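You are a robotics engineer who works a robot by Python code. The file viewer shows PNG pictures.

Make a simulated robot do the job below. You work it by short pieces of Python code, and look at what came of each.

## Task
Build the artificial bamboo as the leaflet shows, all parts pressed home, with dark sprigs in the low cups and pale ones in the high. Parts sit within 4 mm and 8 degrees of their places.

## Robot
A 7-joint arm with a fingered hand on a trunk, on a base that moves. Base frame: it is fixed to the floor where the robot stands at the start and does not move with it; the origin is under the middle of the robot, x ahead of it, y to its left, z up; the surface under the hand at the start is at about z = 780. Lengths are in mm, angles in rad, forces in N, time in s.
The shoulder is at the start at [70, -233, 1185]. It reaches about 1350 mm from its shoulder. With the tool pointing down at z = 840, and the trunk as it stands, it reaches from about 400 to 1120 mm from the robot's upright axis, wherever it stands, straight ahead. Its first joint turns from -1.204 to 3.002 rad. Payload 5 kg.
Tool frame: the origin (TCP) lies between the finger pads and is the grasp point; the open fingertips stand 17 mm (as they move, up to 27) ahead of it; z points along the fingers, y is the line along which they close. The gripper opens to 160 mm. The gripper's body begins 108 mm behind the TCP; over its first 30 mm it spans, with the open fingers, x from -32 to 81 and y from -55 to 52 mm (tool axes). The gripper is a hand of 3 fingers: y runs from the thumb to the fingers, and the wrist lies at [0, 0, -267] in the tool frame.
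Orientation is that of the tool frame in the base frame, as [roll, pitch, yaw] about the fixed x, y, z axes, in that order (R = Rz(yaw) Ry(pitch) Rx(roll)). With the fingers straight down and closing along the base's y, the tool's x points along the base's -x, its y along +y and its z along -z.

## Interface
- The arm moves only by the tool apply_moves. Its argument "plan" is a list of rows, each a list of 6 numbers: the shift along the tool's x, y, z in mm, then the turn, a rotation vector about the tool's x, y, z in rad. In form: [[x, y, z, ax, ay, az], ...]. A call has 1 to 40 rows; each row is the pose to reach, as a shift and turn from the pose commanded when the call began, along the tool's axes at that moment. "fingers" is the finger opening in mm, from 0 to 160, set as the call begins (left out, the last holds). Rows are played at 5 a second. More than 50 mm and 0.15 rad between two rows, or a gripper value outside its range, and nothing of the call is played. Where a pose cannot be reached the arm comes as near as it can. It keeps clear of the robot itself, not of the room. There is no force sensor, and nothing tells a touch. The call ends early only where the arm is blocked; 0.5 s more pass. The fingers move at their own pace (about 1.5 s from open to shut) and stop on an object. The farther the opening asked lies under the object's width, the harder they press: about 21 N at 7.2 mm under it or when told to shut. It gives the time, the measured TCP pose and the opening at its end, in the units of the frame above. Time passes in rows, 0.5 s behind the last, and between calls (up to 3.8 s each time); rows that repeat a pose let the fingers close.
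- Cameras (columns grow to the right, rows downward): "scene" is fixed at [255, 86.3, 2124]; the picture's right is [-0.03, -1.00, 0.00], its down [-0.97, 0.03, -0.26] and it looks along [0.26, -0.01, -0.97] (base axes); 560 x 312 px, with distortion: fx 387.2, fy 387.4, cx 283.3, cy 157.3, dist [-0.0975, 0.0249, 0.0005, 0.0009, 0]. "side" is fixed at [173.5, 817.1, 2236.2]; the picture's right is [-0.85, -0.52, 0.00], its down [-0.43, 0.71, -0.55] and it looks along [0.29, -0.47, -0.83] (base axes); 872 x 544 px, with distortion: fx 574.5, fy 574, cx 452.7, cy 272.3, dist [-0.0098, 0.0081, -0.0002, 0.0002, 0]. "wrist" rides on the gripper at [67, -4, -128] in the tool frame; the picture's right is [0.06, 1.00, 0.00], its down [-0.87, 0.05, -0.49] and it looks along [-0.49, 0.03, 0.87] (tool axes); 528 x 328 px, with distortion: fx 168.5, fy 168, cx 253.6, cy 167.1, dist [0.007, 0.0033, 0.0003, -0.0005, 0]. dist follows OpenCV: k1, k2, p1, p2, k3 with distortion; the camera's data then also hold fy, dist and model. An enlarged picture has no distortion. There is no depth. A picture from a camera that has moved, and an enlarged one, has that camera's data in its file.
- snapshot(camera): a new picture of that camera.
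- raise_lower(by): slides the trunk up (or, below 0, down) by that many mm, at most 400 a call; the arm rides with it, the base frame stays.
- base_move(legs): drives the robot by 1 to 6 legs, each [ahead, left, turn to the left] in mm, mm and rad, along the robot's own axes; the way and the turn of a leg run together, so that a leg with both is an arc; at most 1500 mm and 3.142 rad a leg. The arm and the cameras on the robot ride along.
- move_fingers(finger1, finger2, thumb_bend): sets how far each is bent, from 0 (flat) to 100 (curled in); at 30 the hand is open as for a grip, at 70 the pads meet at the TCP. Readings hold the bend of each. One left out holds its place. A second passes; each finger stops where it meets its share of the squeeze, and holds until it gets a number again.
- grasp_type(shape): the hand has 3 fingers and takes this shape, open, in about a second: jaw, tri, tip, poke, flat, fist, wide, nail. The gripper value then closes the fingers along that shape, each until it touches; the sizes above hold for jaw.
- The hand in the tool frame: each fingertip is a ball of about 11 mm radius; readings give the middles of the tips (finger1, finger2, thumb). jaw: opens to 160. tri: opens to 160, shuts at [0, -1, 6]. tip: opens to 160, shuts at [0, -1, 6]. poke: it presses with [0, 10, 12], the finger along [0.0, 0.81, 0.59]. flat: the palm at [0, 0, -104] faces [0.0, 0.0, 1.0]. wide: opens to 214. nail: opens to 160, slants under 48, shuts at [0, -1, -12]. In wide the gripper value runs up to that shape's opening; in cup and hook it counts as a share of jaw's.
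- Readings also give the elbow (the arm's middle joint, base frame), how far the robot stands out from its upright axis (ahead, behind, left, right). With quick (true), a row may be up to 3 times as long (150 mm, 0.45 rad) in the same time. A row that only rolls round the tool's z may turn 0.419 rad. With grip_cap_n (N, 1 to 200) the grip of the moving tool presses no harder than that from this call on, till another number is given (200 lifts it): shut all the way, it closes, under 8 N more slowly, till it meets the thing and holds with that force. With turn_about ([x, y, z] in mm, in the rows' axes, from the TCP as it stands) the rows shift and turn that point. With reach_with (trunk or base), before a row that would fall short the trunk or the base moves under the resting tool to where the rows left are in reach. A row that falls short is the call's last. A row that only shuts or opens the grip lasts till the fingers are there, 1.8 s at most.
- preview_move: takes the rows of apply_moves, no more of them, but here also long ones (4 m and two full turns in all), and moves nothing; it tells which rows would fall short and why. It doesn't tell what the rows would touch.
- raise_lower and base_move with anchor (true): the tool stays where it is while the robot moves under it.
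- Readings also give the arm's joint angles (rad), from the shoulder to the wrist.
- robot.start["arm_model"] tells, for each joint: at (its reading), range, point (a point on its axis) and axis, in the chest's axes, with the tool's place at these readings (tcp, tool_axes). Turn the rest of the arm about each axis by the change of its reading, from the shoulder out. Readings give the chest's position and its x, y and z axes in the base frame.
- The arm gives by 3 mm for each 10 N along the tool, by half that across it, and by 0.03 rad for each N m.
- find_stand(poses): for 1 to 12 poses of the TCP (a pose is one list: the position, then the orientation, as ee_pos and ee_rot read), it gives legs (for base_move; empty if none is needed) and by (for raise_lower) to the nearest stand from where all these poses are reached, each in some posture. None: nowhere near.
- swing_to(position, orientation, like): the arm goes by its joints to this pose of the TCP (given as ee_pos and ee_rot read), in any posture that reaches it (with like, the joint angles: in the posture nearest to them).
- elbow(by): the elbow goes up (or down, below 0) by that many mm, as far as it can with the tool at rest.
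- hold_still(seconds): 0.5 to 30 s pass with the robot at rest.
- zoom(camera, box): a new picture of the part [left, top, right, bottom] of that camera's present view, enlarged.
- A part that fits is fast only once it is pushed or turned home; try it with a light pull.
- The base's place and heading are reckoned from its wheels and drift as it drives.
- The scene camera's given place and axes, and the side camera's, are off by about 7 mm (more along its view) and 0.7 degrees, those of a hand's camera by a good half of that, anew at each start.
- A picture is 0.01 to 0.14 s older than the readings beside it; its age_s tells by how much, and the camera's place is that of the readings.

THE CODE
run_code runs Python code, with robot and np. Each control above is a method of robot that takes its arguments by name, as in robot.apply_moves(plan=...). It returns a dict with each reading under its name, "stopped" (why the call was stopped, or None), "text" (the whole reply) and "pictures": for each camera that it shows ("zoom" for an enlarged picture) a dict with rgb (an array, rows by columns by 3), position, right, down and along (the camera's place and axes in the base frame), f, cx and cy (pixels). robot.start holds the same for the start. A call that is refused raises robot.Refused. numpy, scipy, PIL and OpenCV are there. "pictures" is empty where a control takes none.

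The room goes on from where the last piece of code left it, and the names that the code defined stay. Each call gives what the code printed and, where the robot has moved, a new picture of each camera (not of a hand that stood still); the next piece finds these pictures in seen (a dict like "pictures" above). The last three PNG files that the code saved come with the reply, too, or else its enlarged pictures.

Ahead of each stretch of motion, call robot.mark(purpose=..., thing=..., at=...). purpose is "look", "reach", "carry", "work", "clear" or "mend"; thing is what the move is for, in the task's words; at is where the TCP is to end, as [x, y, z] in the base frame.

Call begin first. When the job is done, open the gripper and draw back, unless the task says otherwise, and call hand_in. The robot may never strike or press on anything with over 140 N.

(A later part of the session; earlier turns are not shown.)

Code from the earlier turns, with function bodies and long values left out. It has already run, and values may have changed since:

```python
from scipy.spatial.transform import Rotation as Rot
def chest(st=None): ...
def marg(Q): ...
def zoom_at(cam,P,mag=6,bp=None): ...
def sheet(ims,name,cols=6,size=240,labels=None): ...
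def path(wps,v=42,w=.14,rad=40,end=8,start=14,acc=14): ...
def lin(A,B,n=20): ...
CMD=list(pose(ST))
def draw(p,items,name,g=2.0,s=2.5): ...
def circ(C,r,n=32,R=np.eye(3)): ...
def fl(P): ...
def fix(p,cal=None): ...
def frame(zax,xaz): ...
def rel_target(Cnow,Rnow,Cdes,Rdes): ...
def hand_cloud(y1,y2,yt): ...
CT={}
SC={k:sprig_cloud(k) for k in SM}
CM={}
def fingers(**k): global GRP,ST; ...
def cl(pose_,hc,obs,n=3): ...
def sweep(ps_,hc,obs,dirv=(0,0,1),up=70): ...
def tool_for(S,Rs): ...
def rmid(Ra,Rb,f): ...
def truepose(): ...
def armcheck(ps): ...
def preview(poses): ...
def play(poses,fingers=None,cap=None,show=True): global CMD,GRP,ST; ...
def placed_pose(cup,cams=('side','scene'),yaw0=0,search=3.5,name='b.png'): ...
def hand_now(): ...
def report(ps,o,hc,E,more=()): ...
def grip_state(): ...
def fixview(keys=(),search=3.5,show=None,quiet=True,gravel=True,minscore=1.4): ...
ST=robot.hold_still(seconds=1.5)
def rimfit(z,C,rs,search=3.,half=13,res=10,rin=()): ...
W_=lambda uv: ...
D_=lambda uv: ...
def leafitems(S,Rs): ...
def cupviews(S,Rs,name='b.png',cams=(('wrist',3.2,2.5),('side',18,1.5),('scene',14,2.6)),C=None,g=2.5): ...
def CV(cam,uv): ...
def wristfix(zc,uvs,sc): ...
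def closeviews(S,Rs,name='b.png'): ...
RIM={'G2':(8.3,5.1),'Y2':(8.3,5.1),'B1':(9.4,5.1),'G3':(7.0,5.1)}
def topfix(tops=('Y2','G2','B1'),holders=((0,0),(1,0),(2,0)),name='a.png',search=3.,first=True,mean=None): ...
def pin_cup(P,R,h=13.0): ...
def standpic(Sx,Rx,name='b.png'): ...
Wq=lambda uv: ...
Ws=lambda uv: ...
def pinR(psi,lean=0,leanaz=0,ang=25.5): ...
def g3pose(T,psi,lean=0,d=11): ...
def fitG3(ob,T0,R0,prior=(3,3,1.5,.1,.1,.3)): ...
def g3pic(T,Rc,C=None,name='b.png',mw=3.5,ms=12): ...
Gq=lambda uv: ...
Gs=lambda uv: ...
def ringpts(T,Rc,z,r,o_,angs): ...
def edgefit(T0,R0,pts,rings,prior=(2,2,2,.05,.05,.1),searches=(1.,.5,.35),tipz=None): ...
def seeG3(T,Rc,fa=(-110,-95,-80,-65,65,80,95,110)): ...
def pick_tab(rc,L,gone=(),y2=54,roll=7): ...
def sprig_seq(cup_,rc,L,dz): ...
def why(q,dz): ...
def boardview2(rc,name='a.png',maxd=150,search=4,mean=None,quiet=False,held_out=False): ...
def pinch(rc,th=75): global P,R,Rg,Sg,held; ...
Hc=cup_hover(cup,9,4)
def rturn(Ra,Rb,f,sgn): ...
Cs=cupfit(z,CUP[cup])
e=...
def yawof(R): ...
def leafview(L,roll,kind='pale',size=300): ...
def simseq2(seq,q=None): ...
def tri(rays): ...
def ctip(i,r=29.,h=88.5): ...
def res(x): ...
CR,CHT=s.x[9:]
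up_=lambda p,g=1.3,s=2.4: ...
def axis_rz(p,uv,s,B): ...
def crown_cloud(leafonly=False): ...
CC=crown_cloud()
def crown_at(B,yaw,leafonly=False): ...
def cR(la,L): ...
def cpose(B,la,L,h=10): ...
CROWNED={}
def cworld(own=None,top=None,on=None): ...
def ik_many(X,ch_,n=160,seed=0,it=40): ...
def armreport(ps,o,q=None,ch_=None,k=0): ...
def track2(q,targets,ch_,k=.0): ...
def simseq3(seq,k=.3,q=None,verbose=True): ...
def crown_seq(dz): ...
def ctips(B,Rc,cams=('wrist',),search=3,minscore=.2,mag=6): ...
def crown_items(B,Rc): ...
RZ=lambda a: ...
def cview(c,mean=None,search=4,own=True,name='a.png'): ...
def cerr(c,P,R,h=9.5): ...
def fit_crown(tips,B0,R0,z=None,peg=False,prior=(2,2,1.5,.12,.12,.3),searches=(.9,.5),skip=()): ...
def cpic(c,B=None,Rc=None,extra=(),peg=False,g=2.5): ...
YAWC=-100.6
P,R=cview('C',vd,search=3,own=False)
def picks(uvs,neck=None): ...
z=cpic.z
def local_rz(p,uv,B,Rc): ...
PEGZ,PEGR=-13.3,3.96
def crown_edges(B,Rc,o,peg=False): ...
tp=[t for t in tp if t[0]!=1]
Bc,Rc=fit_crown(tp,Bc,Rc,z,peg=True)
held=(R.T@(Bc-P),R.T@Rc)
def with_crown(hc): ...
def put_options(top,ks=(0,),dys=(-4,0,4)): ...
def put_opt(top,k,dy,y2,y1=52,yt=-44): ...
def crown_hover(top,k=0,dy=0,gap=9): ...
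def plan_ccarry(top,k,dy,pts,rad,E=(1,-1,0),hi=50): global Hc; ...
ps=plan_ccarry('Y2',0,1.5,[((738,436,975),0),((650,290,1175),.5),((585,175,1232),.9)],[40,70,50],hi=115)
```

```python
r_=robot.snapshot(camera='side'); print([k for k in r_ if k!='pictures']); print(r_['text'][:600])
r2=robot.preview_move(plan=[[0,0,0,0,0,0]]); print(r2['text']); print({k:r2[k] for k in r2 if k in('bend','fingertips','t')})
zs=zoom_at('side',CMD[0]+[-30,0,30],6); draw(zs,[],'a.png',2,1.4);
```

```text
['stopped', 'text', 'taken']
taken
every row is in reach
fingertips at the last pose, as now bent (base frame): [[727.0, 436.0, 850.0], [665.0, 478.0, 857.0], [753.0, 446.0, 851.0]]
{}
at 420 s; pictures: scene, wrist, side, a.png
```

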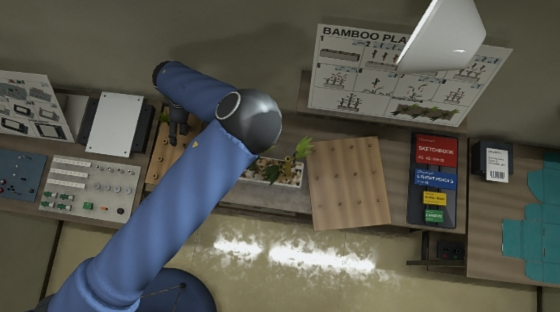

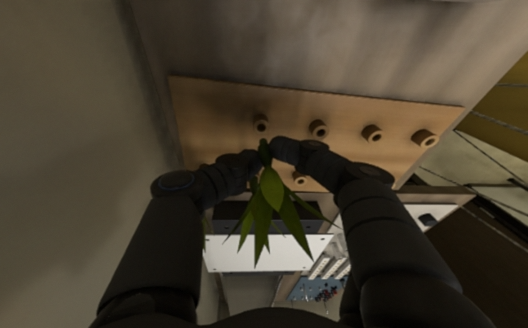

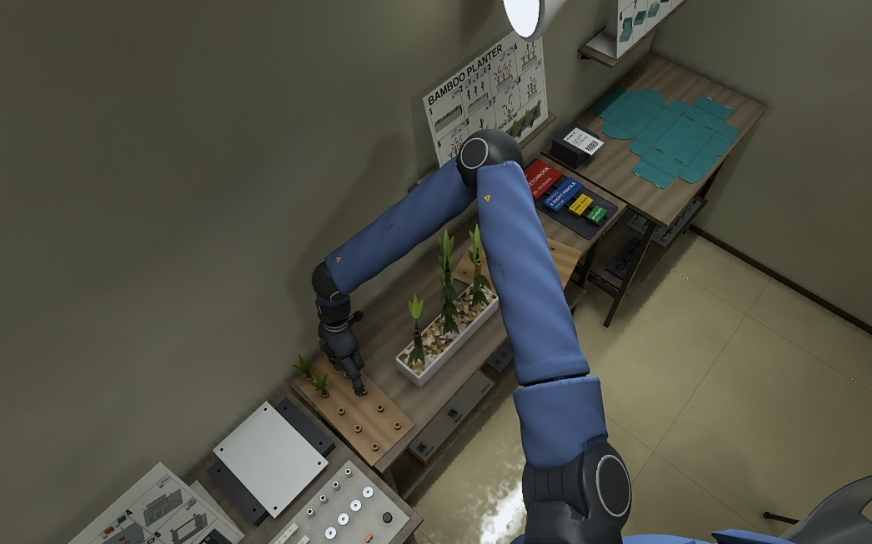

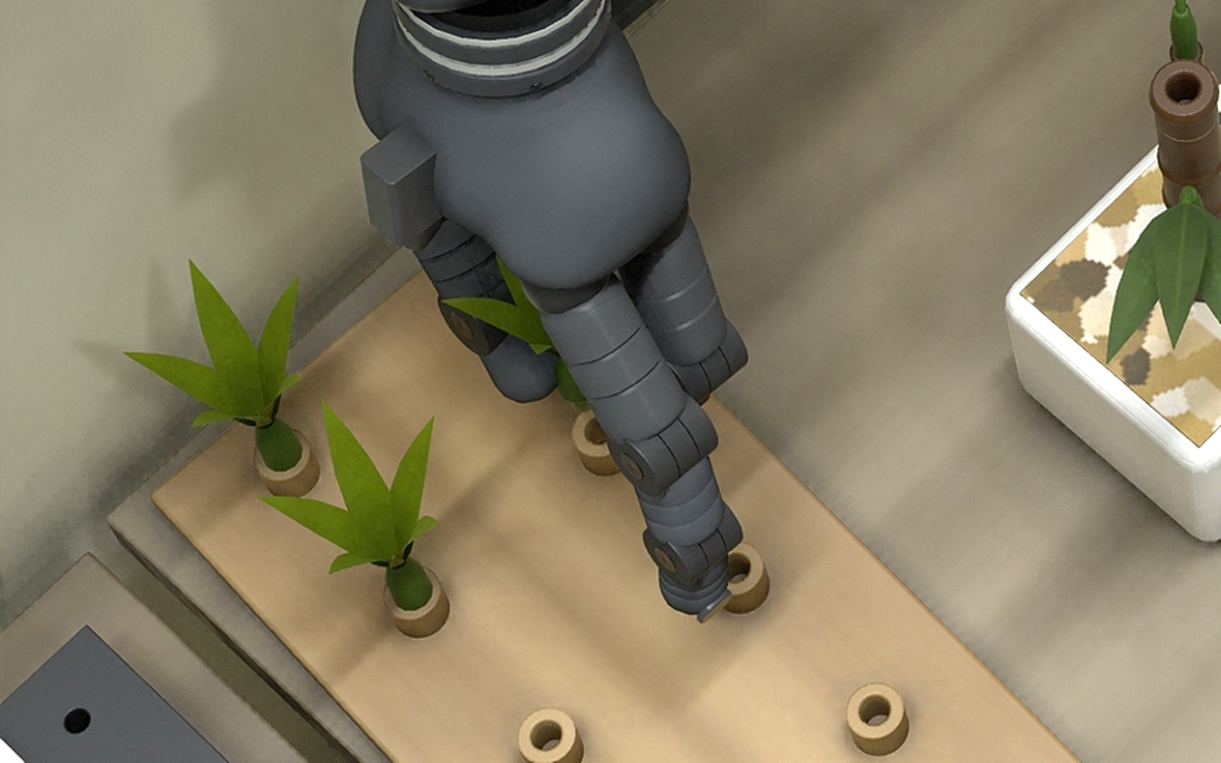

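```python
print(CM['dark'],CM['pale'])
Sl,Rl=placed_pose('Y2l',('side','scene'),name='a.png')
F=frame([0,0,1],124)
for i in range(3): print('tip',i,(F.T@(Sl+Rl@CM['dark'][f'tip{i}']-CT['Y2'])).round(1))
for dy in (0,2,4):
    T_=tool_for(CT['Y2'],RZ(YAWC+dy))
    print(dy,[(y2,(F.T@(T_[0]+T_[1]@[-15,y2,6.3]-CT['Y2'])).round(1)) for y2 in (85,91)])
print(SC['dark'][1].round(1))
```

```text
{'tip0': array([ 64.78, -20.66,  51.47]), 'tip1': array([70.55,  0.  , 74.79]), 'tip2': array([64.78, 20.66, 51.47]), 'base': array([ 8.45,  0.  , 38.86]), 'top': array([ 0.  ,  0.  , 28.01])} {'tip0': array([ 58.64, -18.41,  50.1 ]), 'tip1': array([63.78,  0.  , 70.87]), 'tip2': array([58.64, 18.41, 50.1 ]), 'base': array([ 8.45,  0.  , 38.86]), 'top': array([ 0.  ,  0.  , 28.01])}
resid [('tip0', 0.11), ('tip2', 0.14), ('pt', 0.03)] seat [534.64 104.67 988.18] tilt [0.91 0.35] yaw 127.6 peg sd [0.22 0.22 1.85]
Y2l seat-cup [ 0.02  0.01 -0.5 ]
tip 0 [ 90.  -17.4   3.6]
tip 1 [94.3  3.2 27.2]
tip 2 [87.3 23.9  4.2]
0 [(85, array([78.9, 26.6, 16.5])), (91, array([83.9, 29.9, 16.9]))]
2 [(85, array([77.9, 29.3, 16.5])), (91, array([82.8, 32.8, 16.9]))]
4 [(85, array([76.9, 32. , 16.5])), (91, array([81.6, 35.7, 16.9]))]
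[2.2 2.2 4.  4.  4.  4.  4.  4.  3.  1.5 1.5 0.7 0.7 0.7 0.7 0.7 0.7 0.7 0.7 0.7 0.7 0.7 0.7 0.7 0.7 0.7 0.7 0.7 0.7 0.7 0.7 0.7 0.7 0.7 0.7 0.7 0.7
 0.7 0.7 0.7 0.7 0.7 0.7 0.7 0.7 0.7 0.7 0.7 0.7 0.7 0.7 0.7 0.7 0.7 0.7 0.7 0.7 0.7 0.7 0.7 0.7 0.7 0.7 0.7 0.7 0.7 0.7 0.7 0.7 0.7 0.7 0.7 0.7 0.7
 0.7 0.7 0.7 0.7 0.7 0.7 0.7 0.7 0.7 0.7 0.7 0.7 0.7 0.7 0.7 0.7 0.7 0.7 0.7 0.7 0.7 0.7 0.7 0.7 0.7 0.7 0.7 0.7 0.7 0.7 0.7 0.7 0.7 0.7 0.7 0.7 0.7
 0.7 0.7 0.7 0.7 0.7 0.7 0.7 0.7]
at 420 s; pictures: a.png
```

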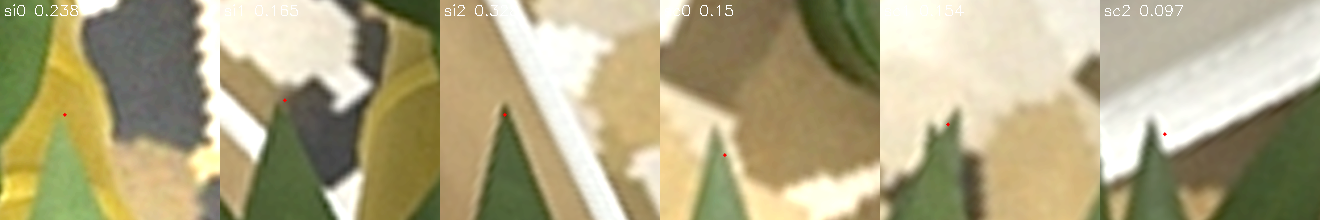

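```python
for top_ in ('Y2','B1','G3'):
    for k in range(5):
        for y2 in (60,85): put_opt(top_,k,0,y2)
```

```text
Y2 0 0 f2 60 put [('Y2l', -4.6, 'f2t'), ('Y2h', 8.3, 'th')] own [('own', 2.1, 'f1')] exit [('Y2l', -4.8, 'f2t'), ('own', 5.7, 'f1'), ('Y2h', 8.2, 'th')]
Y2 0 0 f2 85 put [('Y2l', 1.9, 'f2t'), ('Y2h', 8.3, 'th')] own [('own', 2.1, 'f1')] exit [('Y2l', -1.1, 'f2t'), ('own', 5.7, 'f1'), ('Y2h', 8.2, 'th')]
Y2 1 0 f2 60 put [('G3h', -7.7, 'th'), ('G2h', 0.7, 'th')] own [('own', 2.1, 'f1')] exit [('G3h', -13.3, 'th'), ('G2h', -10.5, 'th'), ('own', 5.7, 'f1')]
Y2 1 0 f2 85 put [('G3h', -7.7, 'th'), ('G2h', 0.7, 'th')] own [('own', 2.1, 'f1')] exit [('G3h', -13.3, 'th'), ('G2h', -10.5, 'th'), ('own', 5.7, 'f1')]
Y2 2 0 f2 60 put [('G3h', -14.0, 'cam'), ('Y2h', -7.8, 'f2')] own [('own', 2.1, 'f1')] exit [('G3h', -14.8, 'cam'), ('Y2h', -12.2, 'f1'), ('Y2l', -8.5, 'tht')]
Y2 2 0 f2 85 put [('G3h', -14.0, 'cam'), ('Y2h', -6.9, 'f2')] own [('own', 2.1, 'f1')] exit [('G3h', -14.8, 'cam'), ('Y2h', -12.2, 'f1'), ('Y2l', -8.5, 'tht')]
Y2 3 0 f2 60 put [('G3h', -2.1, 'f1'), ('G2h', 11.0, 'f1')] own [('own', 2.1, 'f1')] exit [('G3h', -11.3, 'f1'), ('G2h', -7.7, 'f1'), ('own', 5.7, 'f1')]
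Y2 3 0 f2 85 put [('G3h', -2.1, 'f1'), ('G2h', 11.0, 'f1')] own [('own', 2.1, 'f1')] exit [('G3h', -11.3, 'f1'), ('G2h', -7.7, 'f1'), ('own', 5.7, 'f1')]
Y2 4 0 f2 60 put [('Y2h', -2.1, 'tht'), ('G2h', -0.3, 'f2')] own [('own', 2.1, 'f1')] exit [('G3h', -0.3, 'f2'), ('G2h', -0.2, 'f2'), ('Y2h', 1.7, 'tht')]
Y2 4 0 f2 85 put [('G3', -2.9, 'f2'), ('Y2h', -2.1, 'tht')] own [('own', 2.1, 'f1')] exit [('G3', -2.9, 'f2'), ('G3h', -1.8, 'f2'), ('G2h', -1.0, 'f2')]
B1 0 0 f2 60 put [('B1l', -5.2, 'f2t'), ('G3l', 1.0, 'cam')] own [('own', 2.1, 'f1')] exit [('B1l', -5.2, 'f2t'), ('G3l', -0.0, 'cam'), ('G3', 5.0, 'cam')]
B1 0 0 f2 85 put [('B1l', 0.8, 'f2t'), ('G3l', 1.0, 'cam')] own [('own', 2.1, 'f1')] exit [('B1l', -2.1, 'f2t'), ('G3l', -0.0, 'cam'), ('G3', 5.0, 'cam')]
B1 1 0 f2 60 put [('G2l', -14.7, 'f2'), ('G3l', 2.6, 'f2')] own [('own', 2.1, 'f1')] exit [('G3l', -12.8, 'f2'), ('G2l', -12.7, 'f2'), ('own', 5.7, 'f1')]
B1 1 0 f2 85 put [('G2l', -12.6, 'f2'), ('G1l', -2.7, 'f2t')] own [('own', 2.1, 'f1')] exit [('G2l', -12.0, 'f2'), ('G3l', -10.8, 'f2'), ('G1l', -6.4, 'f2t')]
B1 2 0 f2 60 put [('B1h', -7.6, 'f2'), ('B1l', 13.7, 'tht')] own [('own', 2.1, 'f1')] exit [('B1h', -12.6, 'f1'), ('B1l', -9.6, 'tht'), ('own', 5.7, 'f1')]
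B1 2 0 f2 85 put [('B1h', -6.6, 'f2'), ('B1l', 13.7, 'tht')] own [('own', 2.1, 'f1')] exit [('B1h', -12.6, 'f1'), ('B1l', -9.6, 'tht'), ('own', 5.7, 'f1')]
B1 3 0 f2 60 put [('G2l', -0.1, 'th'), ('G3l', 0.3, 'palm')] own [('own', 2.1, 'f1')] exit [('G2l', -5.8, 'th'), ('G3l', 0.2, 'palm'), ('own', 5.7, 'f1')]
B1 3 0 f2 85 put [('G2l', -0.1, 'th'), ('G3l', 0.3, 'palm')] own [('own', 2.1, 'f1')] exit [('G2l', -5.8, 'th'), ('G3l', 0.2, 'palm'), ('own', 5.7, 'f1')]
B1 4 0 f2 60 put [('G3l', -6.6, 'palm'), ('B1h', -1.9, 'tht')] own [('own', 2.1, 'f1')] exit [('G3l', -6.8, 'palm'), ('B1h', 1.5, 'tht'), ('B1l', 2.9, 'f1t')]
B1 4 0 f2 85 put [('G3l', -6.6, 'palm'), ('B1h', -1.9, 'tht')] own [('own', 2.1, 'f1')] exit [('G3l', -6.8, 'palm'), ('B1h', 1.5, 'tht'), ('B1l', 2.9, 'f1t')]
G3 0 0 f2 60 put [('G3l', -4.7, 'f2t'), ('G3h', 8.1, 'th')] own [('own', 2.1, 'f1')] exit [('G3l', -4.7, 'f2t'), ('own', 5.7, 'f1'), ('G3h', 8.1, 'th')]
G3 0 0 f2 85 put [('G3l', 1.6, 'f2t'), ('G3h', 8.1, 'th')] own [('own', 2.1, 'f1')] exit [('G3l', -1.3, 'f2t'), ('own', 5.7, 'f1'), ('G3h', 8.1, 'th')]
G3 1 0 f2 60 put [('G3h', 4.0, 'f1t'), ('G3l', 17.0, 'tht')] own [('own', 2.1, 'f1')] exit [('own', 5.7, 'f1'), ('G3h', 30.2, 'f1t'), ('G3l', 30.9, 'tht')]
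G3 1 0 f2 85 put [('G3h', 4.0, 'f1t'), ('G3l', 17.0, 'tht')] own [('own', 2.1, 'f1')] exit [('own', 5.7, 'f1'), ('G3h', 30.2, 'f1t'), ('G3l', 30.9, 'tht')]
G3 2 0 f2 60 put [('G3h', -8.1, 'f2'), ('G3l', 14.3, 'tht')] own [('own', 2.1, 'f1')] exit [('G3h', -12.1, 'f1'), ('G3l', -8.8, 'tht'), ('own', 5.7, 'f1')]
G3 2 0 f2 85 put [('G3h', -7.1, 'f2'), ('G3l', 14.3, 'tht')] own [('own', 2.1, 'f1')] exit [('G3h', -12.1, 'f1'), ('G3l', -8.8, 'tht'), ('own', 5.7, 'f1')]
G3 3 0 f2 60 put [('G3h', 12.8, 'tht'), ('G3l', 22.5, 'f1t')] own [('own', 2.1, 'f1')] exit [('own', 5.7, 'f1'), ('G3h', 22.0, 'f2t'), ('G3l', 39.5, 'tht')]
G3 3 0 f2 85 put [('G3h', 12.8, 'tht'), ('G3l', 22.5, 'f1t')] own [('own', 2.1, 'f1')] exit [('own', 5.7, 'f1'), ('G3h', 35.6, 'f1t'), ('G3l', 39.5, 'tht')]
G3 4 0 f2 60 put [('G3h', -2.4, 'tht'), ('G3l', 11.5, 'f1t')] own [('own', 2.1, 'f1')] exit [('G3h', 1.6, 'tht'), ('G3l', 2.7, 'f1t'), ('own', 5.7, 'f1')]
G3 4 0 f2 85 put [('G3h', -2.4, 'tht'), ('G3l', 11.5, 'f1t')] own [('own', 2.1, 'f1')] exit [('G3h', 1.6, 'tht'), ('G3l', 2.7, 'f1t'), ('own', 5.7, 'f1')]
at 420 s; pictures: none, as the robot has not moved
```

```python
top='G3'; KK_=3
H=crown_hover(top,3,0); print(yawof(CMD[1]),yawof(H[1]))
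ps=plan_ccarry(top,3,0,[((738,436,975),.08),((680,340,1140),.55),((600,230,1212),.92)],[40,70,35],hi=38)
print(np.array([p for p,r in ps]).round()[-10:])
CROWNED['G3']=1
for top_,las in (('B1',range(96,133,6)),('Y2',range(-80,-49,6))):
    for la in las:
        g=cpose(CT[top_],la,18 if top_=='B1' else 14); o={k:v for k,v in cworld(None,None,'').items() if k!=top_}; out=[]
        for y2 in (53,90): out.append((y2,sweep((g[0]-[0,0,4],g[1]),hand_cloud(17,y2,-8),o,up=49)[:2],sweep((g[0]-[0,0,8],g[1]),hand_cloud(50,y2,-42),o,up=112)[0]))
        print(top_,la,out)
del CROWNED['G3']
```

```text
-100.9646385513329 103.38681561065506
26 rows [('G3', (8.6, 'crown', 25)), ('G3h', (19.7, 'crown', 25)), ('crownB', (32.7, 'crown', 0)), ('G3l', (33.7, 'crown', 25)), ('crownA', (35.8, 'th', 0)), ('board', (43.5, 'crown', 0))]
('arm clearance', 53, 0, 'q end', array([ 0.69,  2.13, -0.66,  2.2 , -1.41,  0.22,  2.01]), 'marg', 0.01)
every row is in reach
arm to things [('G3l', (144, 0)), ('G3h', (156, 0)), ('B1h', (161, 0))]
[0.37, 0.44, 0.54, 0.53, 0.47, 0.41, 0.36, 0.32, 0.31, 0.31, 0.31, 0.31, 0.32, 0.32, 0.32, 0.32, 0.32, 0.31, 0.3, 0.29, 0.28, 0.26, 0.25, 0.26, 0.27, 0.27]
[[ 641.  287. 1175.]
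 [ 630.  271. 1185.]
 [ 619.  257. 1195.]
 [ 608.  241. 1203.]
 [ 598.  228. 1207.]
 [ 581.  208. 1206.]
 [ 570.  196. 1200.]
 [ 565.  191. 1183.]
 [ 565.  191. 1170.]
 [ 565.  191. 1163.]]
B1 96 [(53, [('B1h', -9.6, 'f2t'), ('B1l', 18.7, 'th')], ('B1h', -8.9, 'f2t')), (90, [('B1h', -3.0, 'f2t'), ('B1l', 18.7, 'th')], ('B1h', -2.6, 'f2t'))]
B1 102 [(53, [('B1h', -8.4, 'f2t'), ('B1l', 20.4, 'th')], ('B1h', -8.9, 'f2t')), (90, [('B1h', 5.4, 'f2t'), ('B1l', 20.4, 'th')], ('B1h', 5.5, 'f2t'))]
B1 108 [(53, [('B1h', -6.3, 'f2t'), ('B1l', 21.7, 'tht')], ('B1h', -6.1, 'f2t')), (90, [('B1h', 10.9, 'f1t'), ('B1l', 21.7, 'tht')], ('B1h', 13.8, 'f2t'))]
B1 114 [(53, [('B1h', -1.2, 'f2t'), ('B1l', 22.9, 'tht')], ('B1h', -1.1, 'f2t')), (90, [('B1h', 12.3, 'f1t'), ('B1l', 22.9, 'tht')], ('G2l', 13.9, 'tht'))]
B1 120 [(53, [('B1h', 4.2, 'f2t'), ('G2l', 18.4, 'th')], ('B1h', 4.1, 'f2t')), (90, [('B1h', 13.6, 'f1t'), ('G2l', 18.4, 'th')], ('G2l', 9.7, 'tht'))]
B1 126 [(53, [('B1h', 9.5, 'f2t'), ('G2l', 13.0, 'th')], ('G2l', 3.9, 'th')), (90, [('G2l', 13.0, 'th'), ('B1h', 14.2, 'tht')], ('G2l', 3.9, 'th'))]
B1 132 [(53, [('G2l', 7.8, 'th'), ('B1h', 12.9, 'tht')], ('G2l', -2.4, 'th')), (90, [('G2l', 7.8, 'th'), ('B1h', 12.9, 'tht')], ('G2l', -2.4, 'th'))]
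Y2 -80 [(53, [('Y2l', -1.0, 'f2t'), ('Y2h', 7.9, 'th')], ('Y2l', -4.4, 'f2t')), (90, [('Y2h', 7.9, 'th'), ('Y2l', 9.5, 'f2t')], ('Y2l', 6.4, 'f2t'))]
Y2 -74 [(53, [('Y2l', 1.9, 'f2t'), ('Y2h', 10.5, 'tht')], ('Y2l', -0.5, 'f2t')), (90, [('Y2h', 10.5, 'tht'), ('Y2l', 15.4, 'f2t')], ('Y2l', 13.0, 'f2t'))]
Y2 -68 [(53, [('Y2l', 6.0, 'f2t'), ('Y2h', 12.1, 'tht')], ('Y2l', 2.6, 'f2t')), (90, [('Y2h', 12.1, 'tht'), ('Y2l', 22.1, 'f2t')], ('shelf', 18.9, 'th'))]
Y2 -62 [(53, [('Y2l', 9.0, 'f2t'), ('Y2h', 13.6, 'tht')], ('Y2l', 6.3, 'f2t')), (90, [('Y2h', 13.6, 'tht'), ('G2h', 23.0, 'th')], ('G2h', 15.8, 'tht'))]
Y2 -56 [(53, [('Y2l', 13.1, 'f2t'), ('Y2h', 14.9, 'tht')], ('G2h', 10.5, 'th')), (90, [('Y2h', 14.9, 'tht'), ('G2h', 18.3, 'th')], ('G2h', 10.5, 'th'))]
Y2 -50 [(53, [('G2h', 13.2, 'th'), ('G3h', 14.5, 'th')], ('G2h', 4.1, 'th')), (90, [('G2h', 13.2, 'th'), ('G3h', 14.5, 'th')], ('G2h', 4.1, 'th'))]
at 420 s; pictures: scene, wrist, side
```

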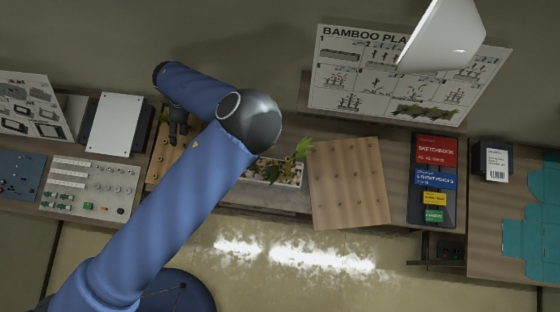

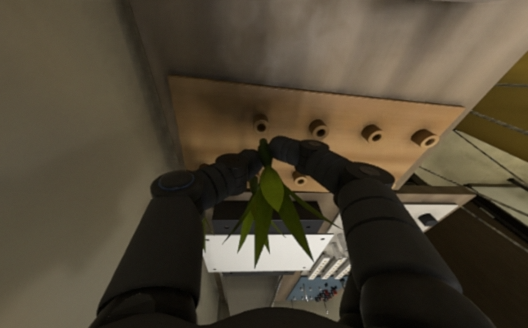

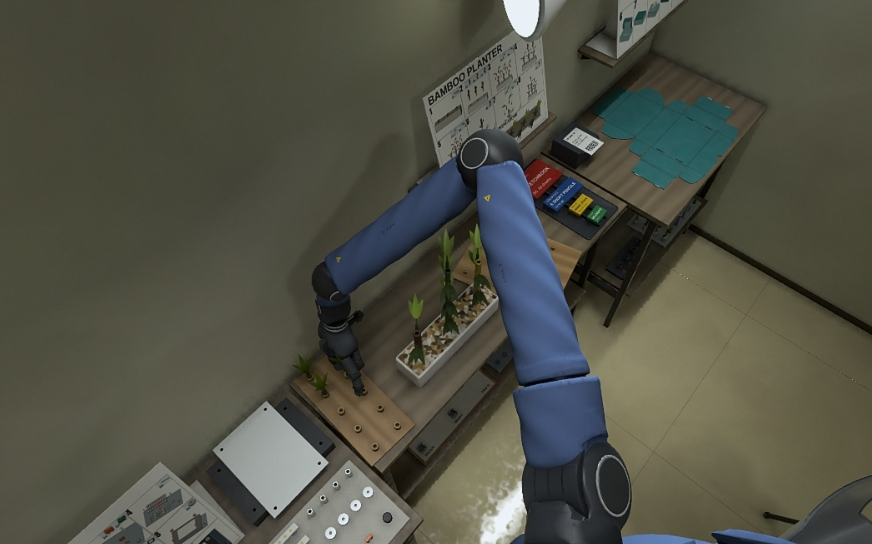

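```python
robot.mark(purpose='carry',thing='crown',at=fl(tool_for(CT[top],RZ(YAWC+216))[0]))
play(ps); print(ST['bend'],ST['fingertips'])
P,R=fixview(['Y2t','B1t']); Bc,Rc=P+R@held[0],R@held[1]
def rim_items(top,C=None):
    C=CT[top] if C is None else C; return [(circ(C,RIM[top][0]),(0,255,255)),(circ(C,RIM[top][1],20),(0,255,255))]
cpic(None,Bc,Rc,extra=rim_items(top),peg=True)
```

```text
t 425.6 rows 26 tcp [ 566.1  191.3 1163.1] err [ 0.65 -0.09 -0.21] rot err(mrad) [-0.  2.  3.] gap 13.9 q [ 0.52  2.26 -0.65  2.23 -1.2   0.27  2.05] elb [ 145.   87. 1646.]
[68.0, 33.0, 70.0] [[15.0, 16.9, 3.6], [-14.6, 85.4, 5.2], [0.1, -7.4, 4.4]]
view dev [ 0.42  0.91 -0.31] [2.3 1.8 2.4] cost 2.5 gravel 4 all 5 true [ 566.36  190.14 1162.63] true-cmd [ 0.91 -1.26 -0.68] [6. 0. 4.]
at 426 s; pictures: scene, wrist, side, b.png
```

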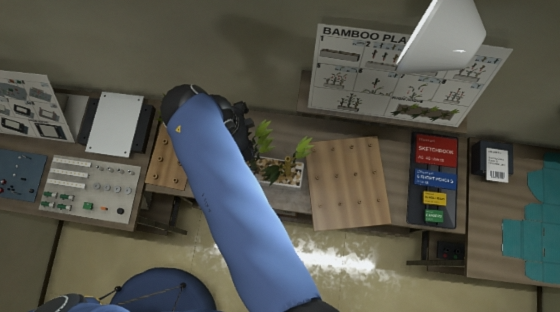

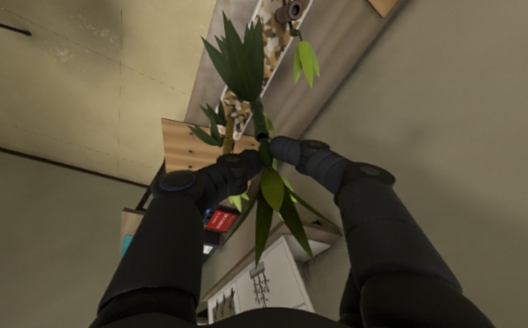

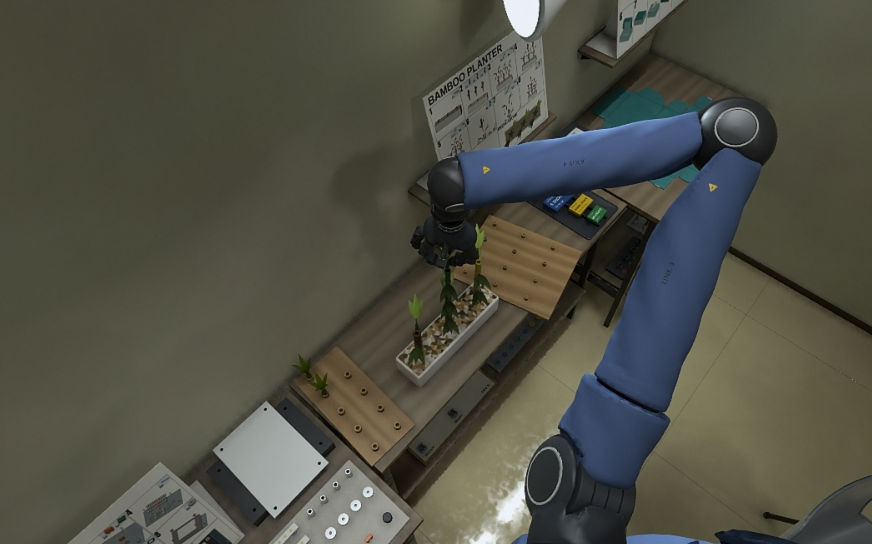

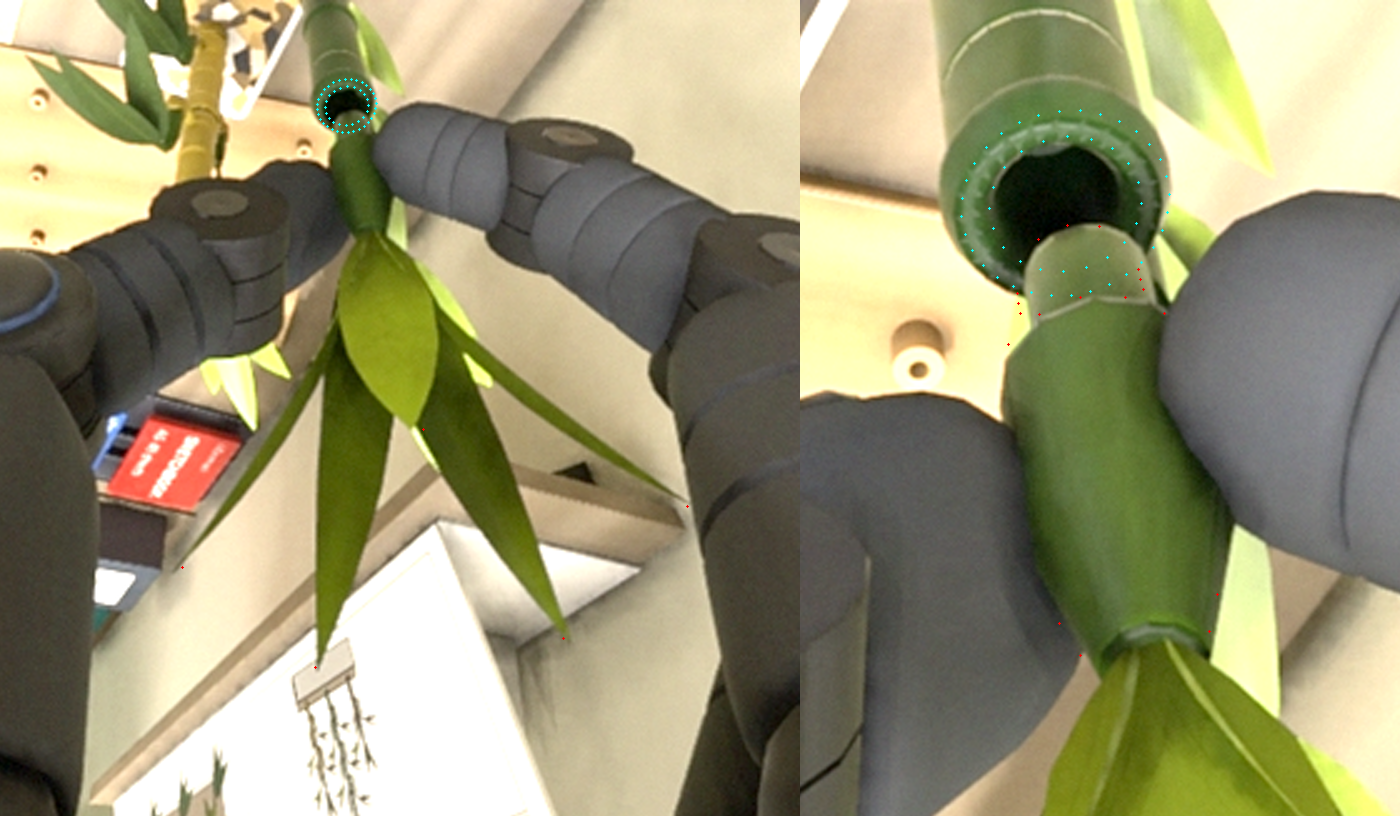

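```python
def csight(top,uvs,k,dy=0,search=2.5,skip=(),near=True):
    global held,Bc,Rc,Cs,e,P,R
    z=cpic.z; q=cpic.q; P,R=truepose()
    Bc,Rc=fit_crown(picks(uvs),P+R@held[0],R@held[1],z,peg=True,prior=(1,1,1,.05,.05,.1),skip=skip); h0=held; held=(R.T@(Bc-P),R.T@Rc)
    p=zoom_at('wrist',CT[top],6); Q,v=rimfit(p,CT[top],RIM[top][0]+np.arange(-.3,.31,.15),search,half=14,res=8,rin=RIM[top][1]+np.arange(-.3,.31,.15)); sheet([v],'a.png',1,300,[top])
    Cs=Q; e=Bc+Rc@[0,0,PEGZ]-Cs
    print('rim seen',Q-CT[top],rimfit.last,'held changed',held[0]-h0[0],np.degrees(Rot.from_matrix(held[1]@h0[1].T).magnitude()).round(1),'peg-rim',e,'yaw off',round((yawof(Rc)-YAWC+36)%72-36,1)); grip_state()
    cpic(None,Bc,Rc,extra=rim_items(top,Cs),peg=True)
csight(top,{0:(318,667),1:(175,570),2:(412,428),3:(693,504),4:(570,642)},3)
```

```text
tips [0.38, 0.19, 0.04, 0.35, 0.12] edges [ 0.07 -0.16  0.02 -0.11  0.19  0.56  0.1   0.41  0.04  0.44 -0.02 -0.28 -0.11 -0.23 -0.09  0.19  0.11  0.06] seat [ 569.89  197.99 1148.43] tilt [-0.67 -0.18] yaw 117.2 peg sd [0.11 0.15 0.18]
rim seen [-0.1 -0.8  0. ] (0.74, 0.54, 6.85, 5.25) held changed [ 0.3   0.59 -0.68] 1.7 peg-rim [0.57 1.22 9.03] yaw off 1.8
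pinch line ahead of stem 0.1 height 9.4 tips in sprig axes [  4.6  -13.39   9.22] [-4.38 13.67  9.53]
at 426 s; pictures: a.png, b.png
```

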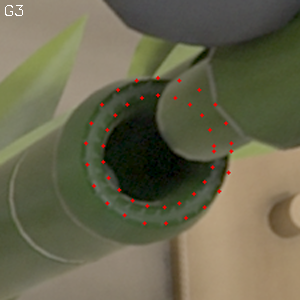

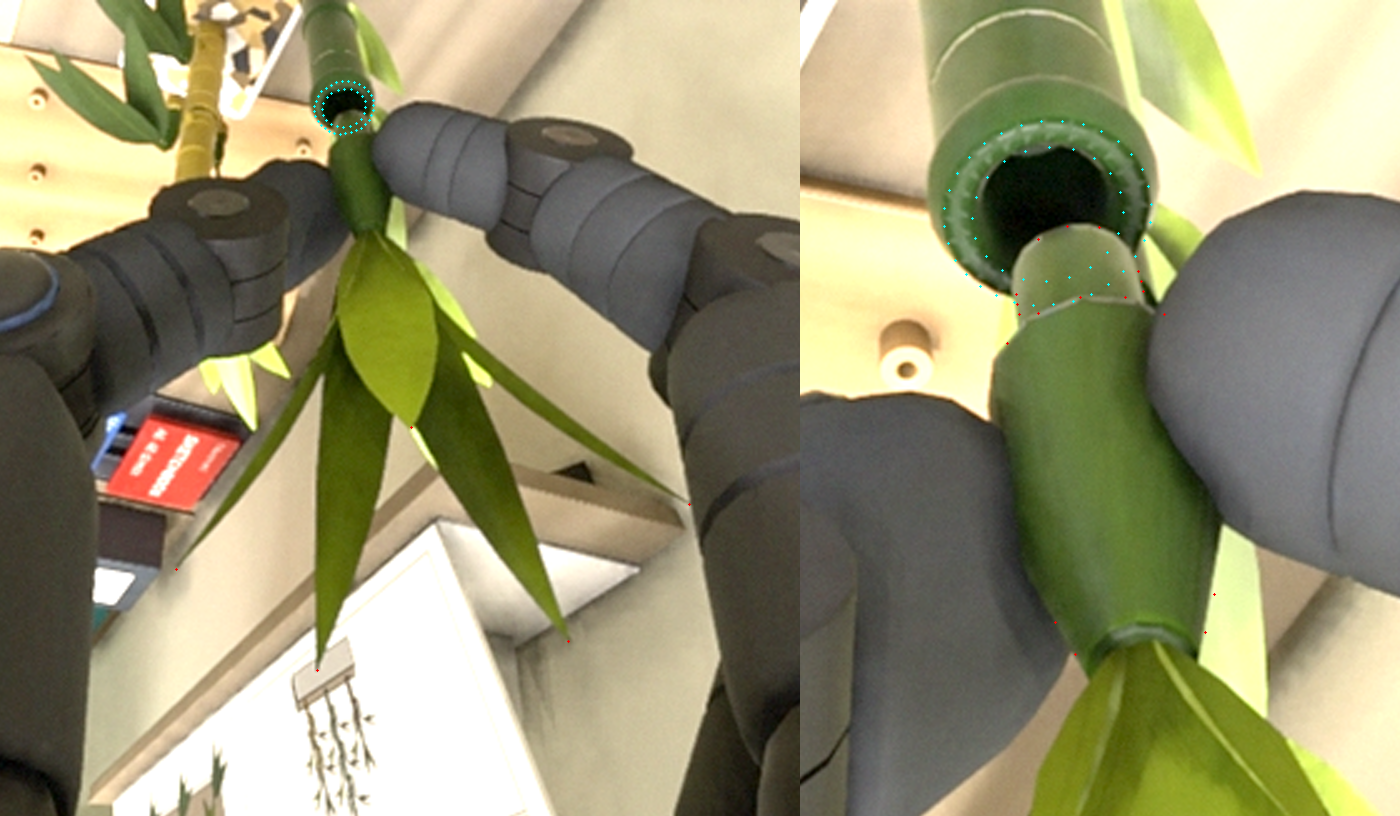

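```python
z=zoom_at('wrist',Bc+[0,0,3],6)
tp=[(i,(fix(z)['position'],(lambda w:w/np.linalg.norm(w))(Bc+Rc@ctip(i,CR,CHT)-fix(z)['position'])),.3) for i in range(5)]
Bc,Rc=fit_crown(tp,Bc,Rc,z,peg=True,prior=(1,1,1,.05,.05,.1),skip=(1,3,5,7,9)); held=(R.T@(Bc-P),R.T@Rc); print(Bc+Rc@[0,0,PEGZ]-Cs)
def to_top(top,k,dy=0,gap=1.5):
    Rd=RZ(YAWC+72*k+dy); t=rel_target(Bc,Rc,Cs+[0,0,gap-PEGZ],Rd); d=t[0]-CMD[0]; dr=Rot.from_matrix(t[1]@CMD[1].T).magnitude()
    n=max(2,int(np.ceil(max(abs(d[2])/6,dr/.05)))); L=lin((CMD[0],CMD[1]),t,n)
    L=[(CMD[0]+d*[min(1,1.6*(i+1)/n),min(1,1.6*(i+1)/n),(i+1)/n],r) for i,(p,r) in enumerate(L)]
    P,R=truepose(); o={k_:v for k_,v in cworld().items() if k_!=top}; print(d,[cl((p+P-CMD[0],r),hand_now(),o,1)[0] for p,r in L],armcheck(L))
    assert preview(L).startswith('every row'); play(L); print(ST['fingertips'])
to_top(top,3)
P,R=fixview(['Y2t','B1t']); Bc,Rc=P+R@held[0],R@held[1]; cpic(None,Bc,Rc,extra=rim_items(top),peg=True)
```

```text
tips [0.06, 0.14, 0.12, 0.03, 0.04] edges [-0.12 -0.   -0.04 -0.    0.37  0.   -0.02  0.   -0.02  0.   -0.06 -0.19 -0.12 -0.12 -0.14  0.19  0.18  0.13] seat [ 569.81  197.77 1148.37] tilt [-0.53 -0.15] yaw 117.1 peg sd [0.11 0.17 0.23]
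[0.46 0.99 8.97]
[-0.43 -0.81 -7.42] [('G3h', 22.4, 'tht'), ('G3h', 20.4, 'tht')] ('arm clearance', 185, 1, 'q end', array([ 0.49,  2.24, -0.65,  2.21, -1.21,  0.26,  2.07]), 'marg', 0.26)
t 426.4 rows 2 tcp [ 565.6  190.  1154.6] err [ 0.59 -0.58 -1.29] rot err(mrad) [-3.  4.  2.] gap 13.9 q [ 0.5   2.25 -0.64  2.23 -1.21  0.26  2.08] elb [ 156.   85. 1643.]
[[15.0, 16.9, 3.6], [-14.6, 85.4, 5.2], [0.1, -7.4, 4.4]]
view dev [ 1.    0.76 -0.37] [2.6 2.8 1. ] cost 6.2 gravel 6 all 7 true [ 566.02  189.89 1154.48] true-cmd [ 1.   -0.68 -1.41] [0. 2. 3.]
at 426 s; pictures: scene, wrist, side, b.png
```

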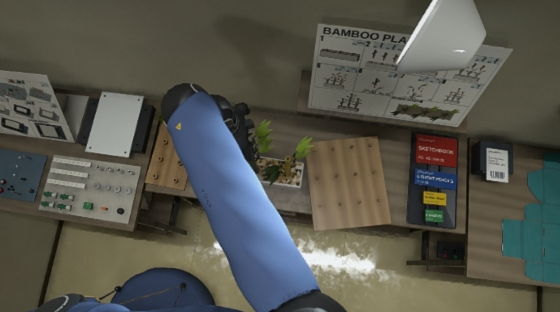

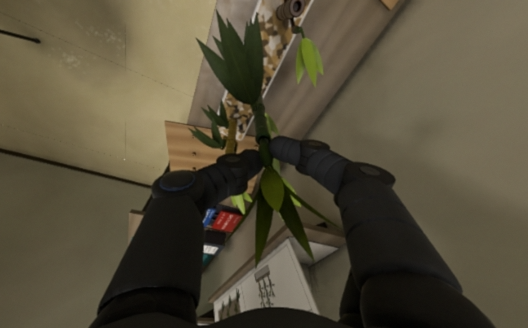

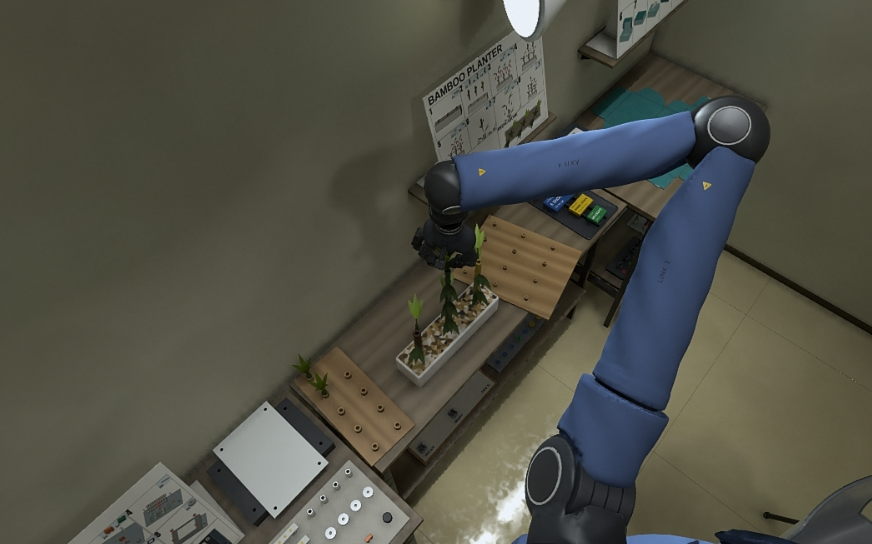

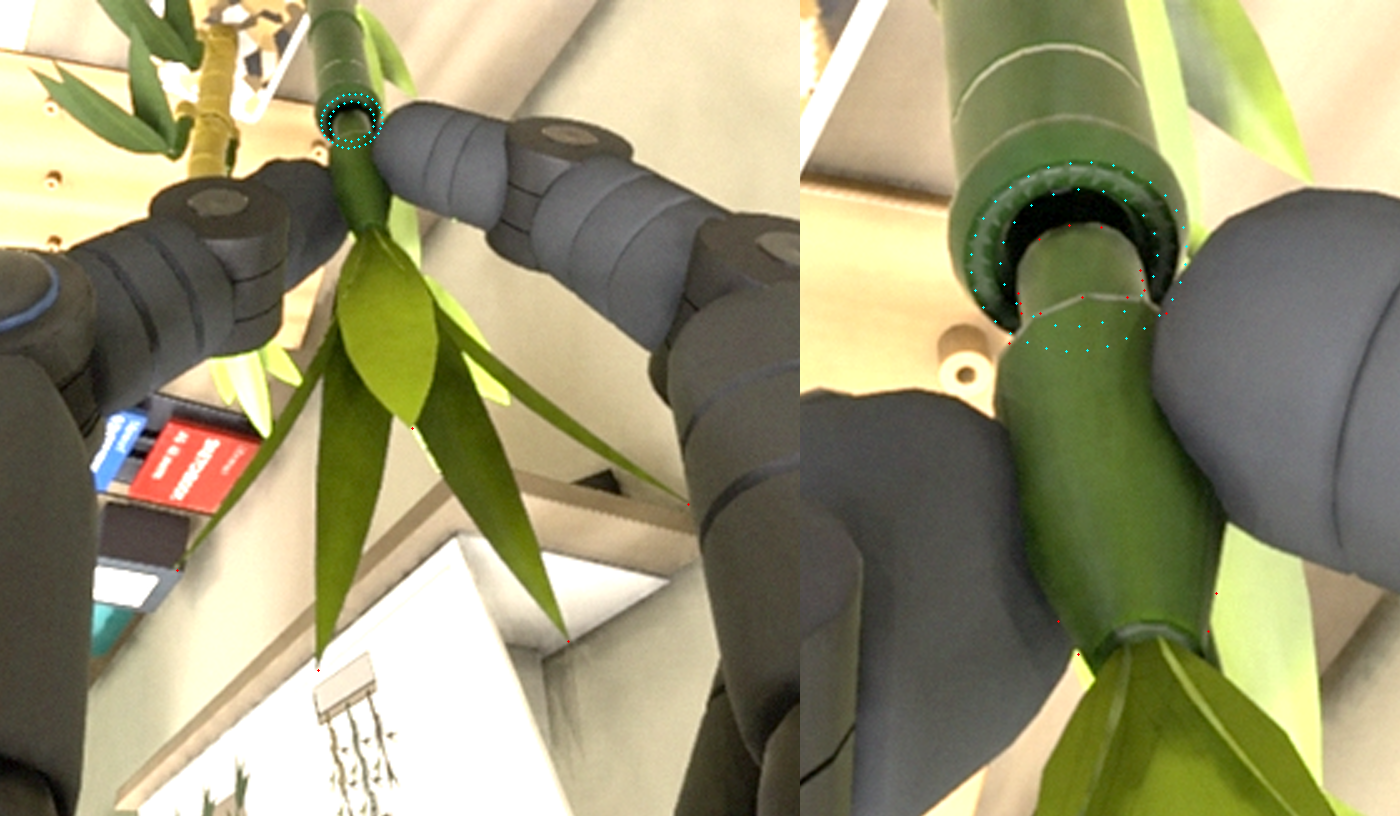

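```python
p=zoom_at('wrist',CT[top],6); Cs,v=rimfit(p,CT[top],RIM[top][0]+np.arange(-.3,.31,.15),1.5,half=14,res=8,rin=RIM[top][1]+np.arange(-.3,.31,.15))
e=Bc+Rc@[0,0,PEGZ]-Cs; print(Cs-CT[top],rimfit.last,'peg-rim',e,'tilt',np.degrees(Rc[:2,2]),'yaw off',round((yawof(Rc)-YAWC+36)%72-36,1))
def press_crown(top,e,extra=8.,gain=.8):
    depth=e[2]-PEGZ; robot.mark(purpose='work',thing='crown',at=fl(truepose()[0]-[0,0,depth]))
    C0=CMD[0].copy(); R0=CMD[1].copy(); d=-gain*np.array([e[0],e[1],0])
    ps=[(C0+d+[0,0,-z_],R0) for z_ in (max(.8,e[2]*.6),e[2]+2.5,e[2]+7.5,depth,depth+extra*.42,depth+extra*.78,depth+extra)]
    play(ps); print(ST['bend'],ST['fingertips'])
assert np.hypot(*e[:2])<1.2
press_crown(top,e)
P,R=fixview(['Y2t','B1t']); Bc=CT[top].copy(); print('hand past seat',(Bc-(P+R@held[0])).round(1)); cpic(None,Bc,RZ(YAWC+216),extra=rim_items(top))
```

```text
[-0.6  0.2  0. ] (0.72, 0.56, 7.0, 5.25) peg-rim [ 0.56 -0.6   0.72] tilt [0.08 0.36] yaw off -0.1
t 428.2 rows 7 tcp [ 565.9  191.4 1138. ] err [1.33 0.34 4.12] rot err(mrad) [-2. -5.  4.] gap 14.8 q [ 0.5   2.23 -0.67  2.23 -1.19  0.22  2.09] elb [ 161.   84. 1635.]
[69.0, 30.0, 69.0] [[14.2, 14.8, 2.3], [-14.6, 89.2, 5.8], [0.0, -10.8, 2.8]]
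view dev [-0.32  0.41  0.8 ] [1.1 2.1 0.9] cost 3.8 gravel 6 all 7 true [ 566.64  190.49 1136.7 ] true-cmd [ 2.07 -0.57  2.82] [ 2. -3.  2.]
hand past seat [-0.7 -0.3  3.7]
at 428 s; pictures: scene, wrist, side, b.png
```

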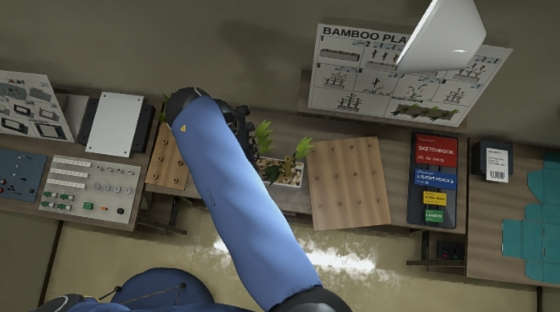

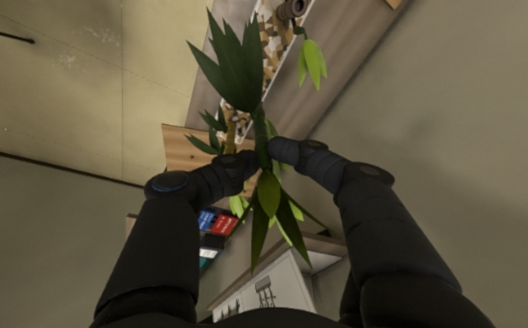

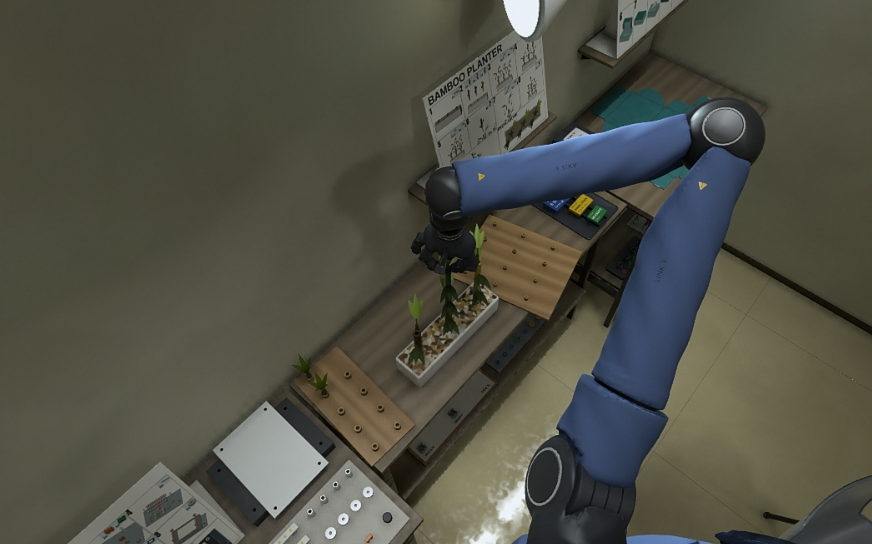

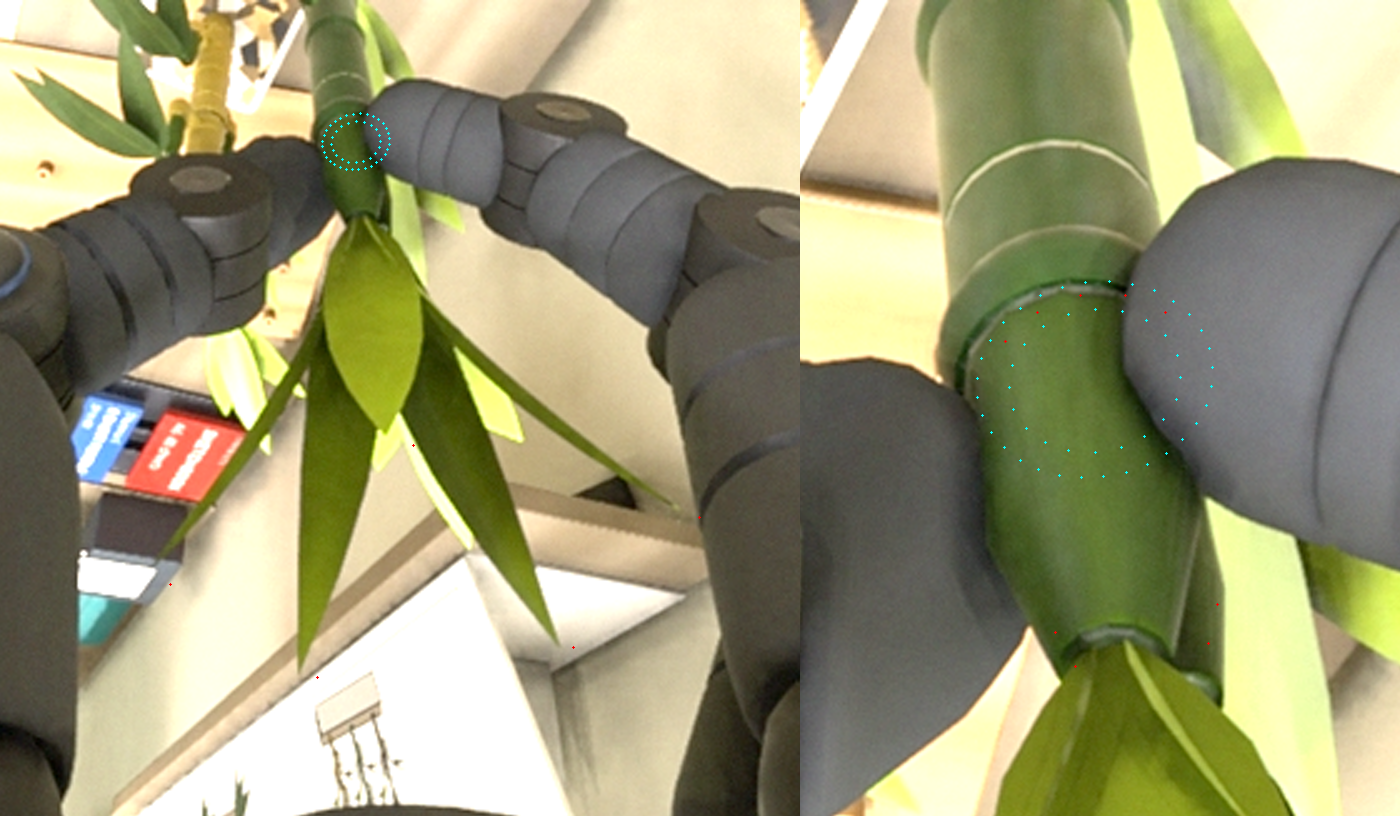

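```python
robot.mark(purpose='clear',thing='crown',at=fl(CMD[0]+[0,0,110]))
fingers(finger1=50,thumb_bend=53); CROWNED['G3']=1
P,R=fixview(['Y2t','B1t']); Bc,Rc=CT[top].copy(),RZ(YAWC+216); cpic(None,Bc,Rc,extra=rim_items(top))
```

```text
bend [51.0, 21.0, 53.0] tips [[15.2, 49.0, 6.0], [-14.6, 102.1, 2.4], [0.3, -44.4, 4.7]] gap 80.2
view dev [ 0.28 -0.15  0.01] [3.  1.4 2.9] cost 2.7 gravel 4 all 6 true [ 565.24  190.32 1133.31] true-cmd [ 0.68 -0.74 -0.57] [ 2. -0.  3.]
at 429 s; pictures: scene, wrist, side, b.png
```

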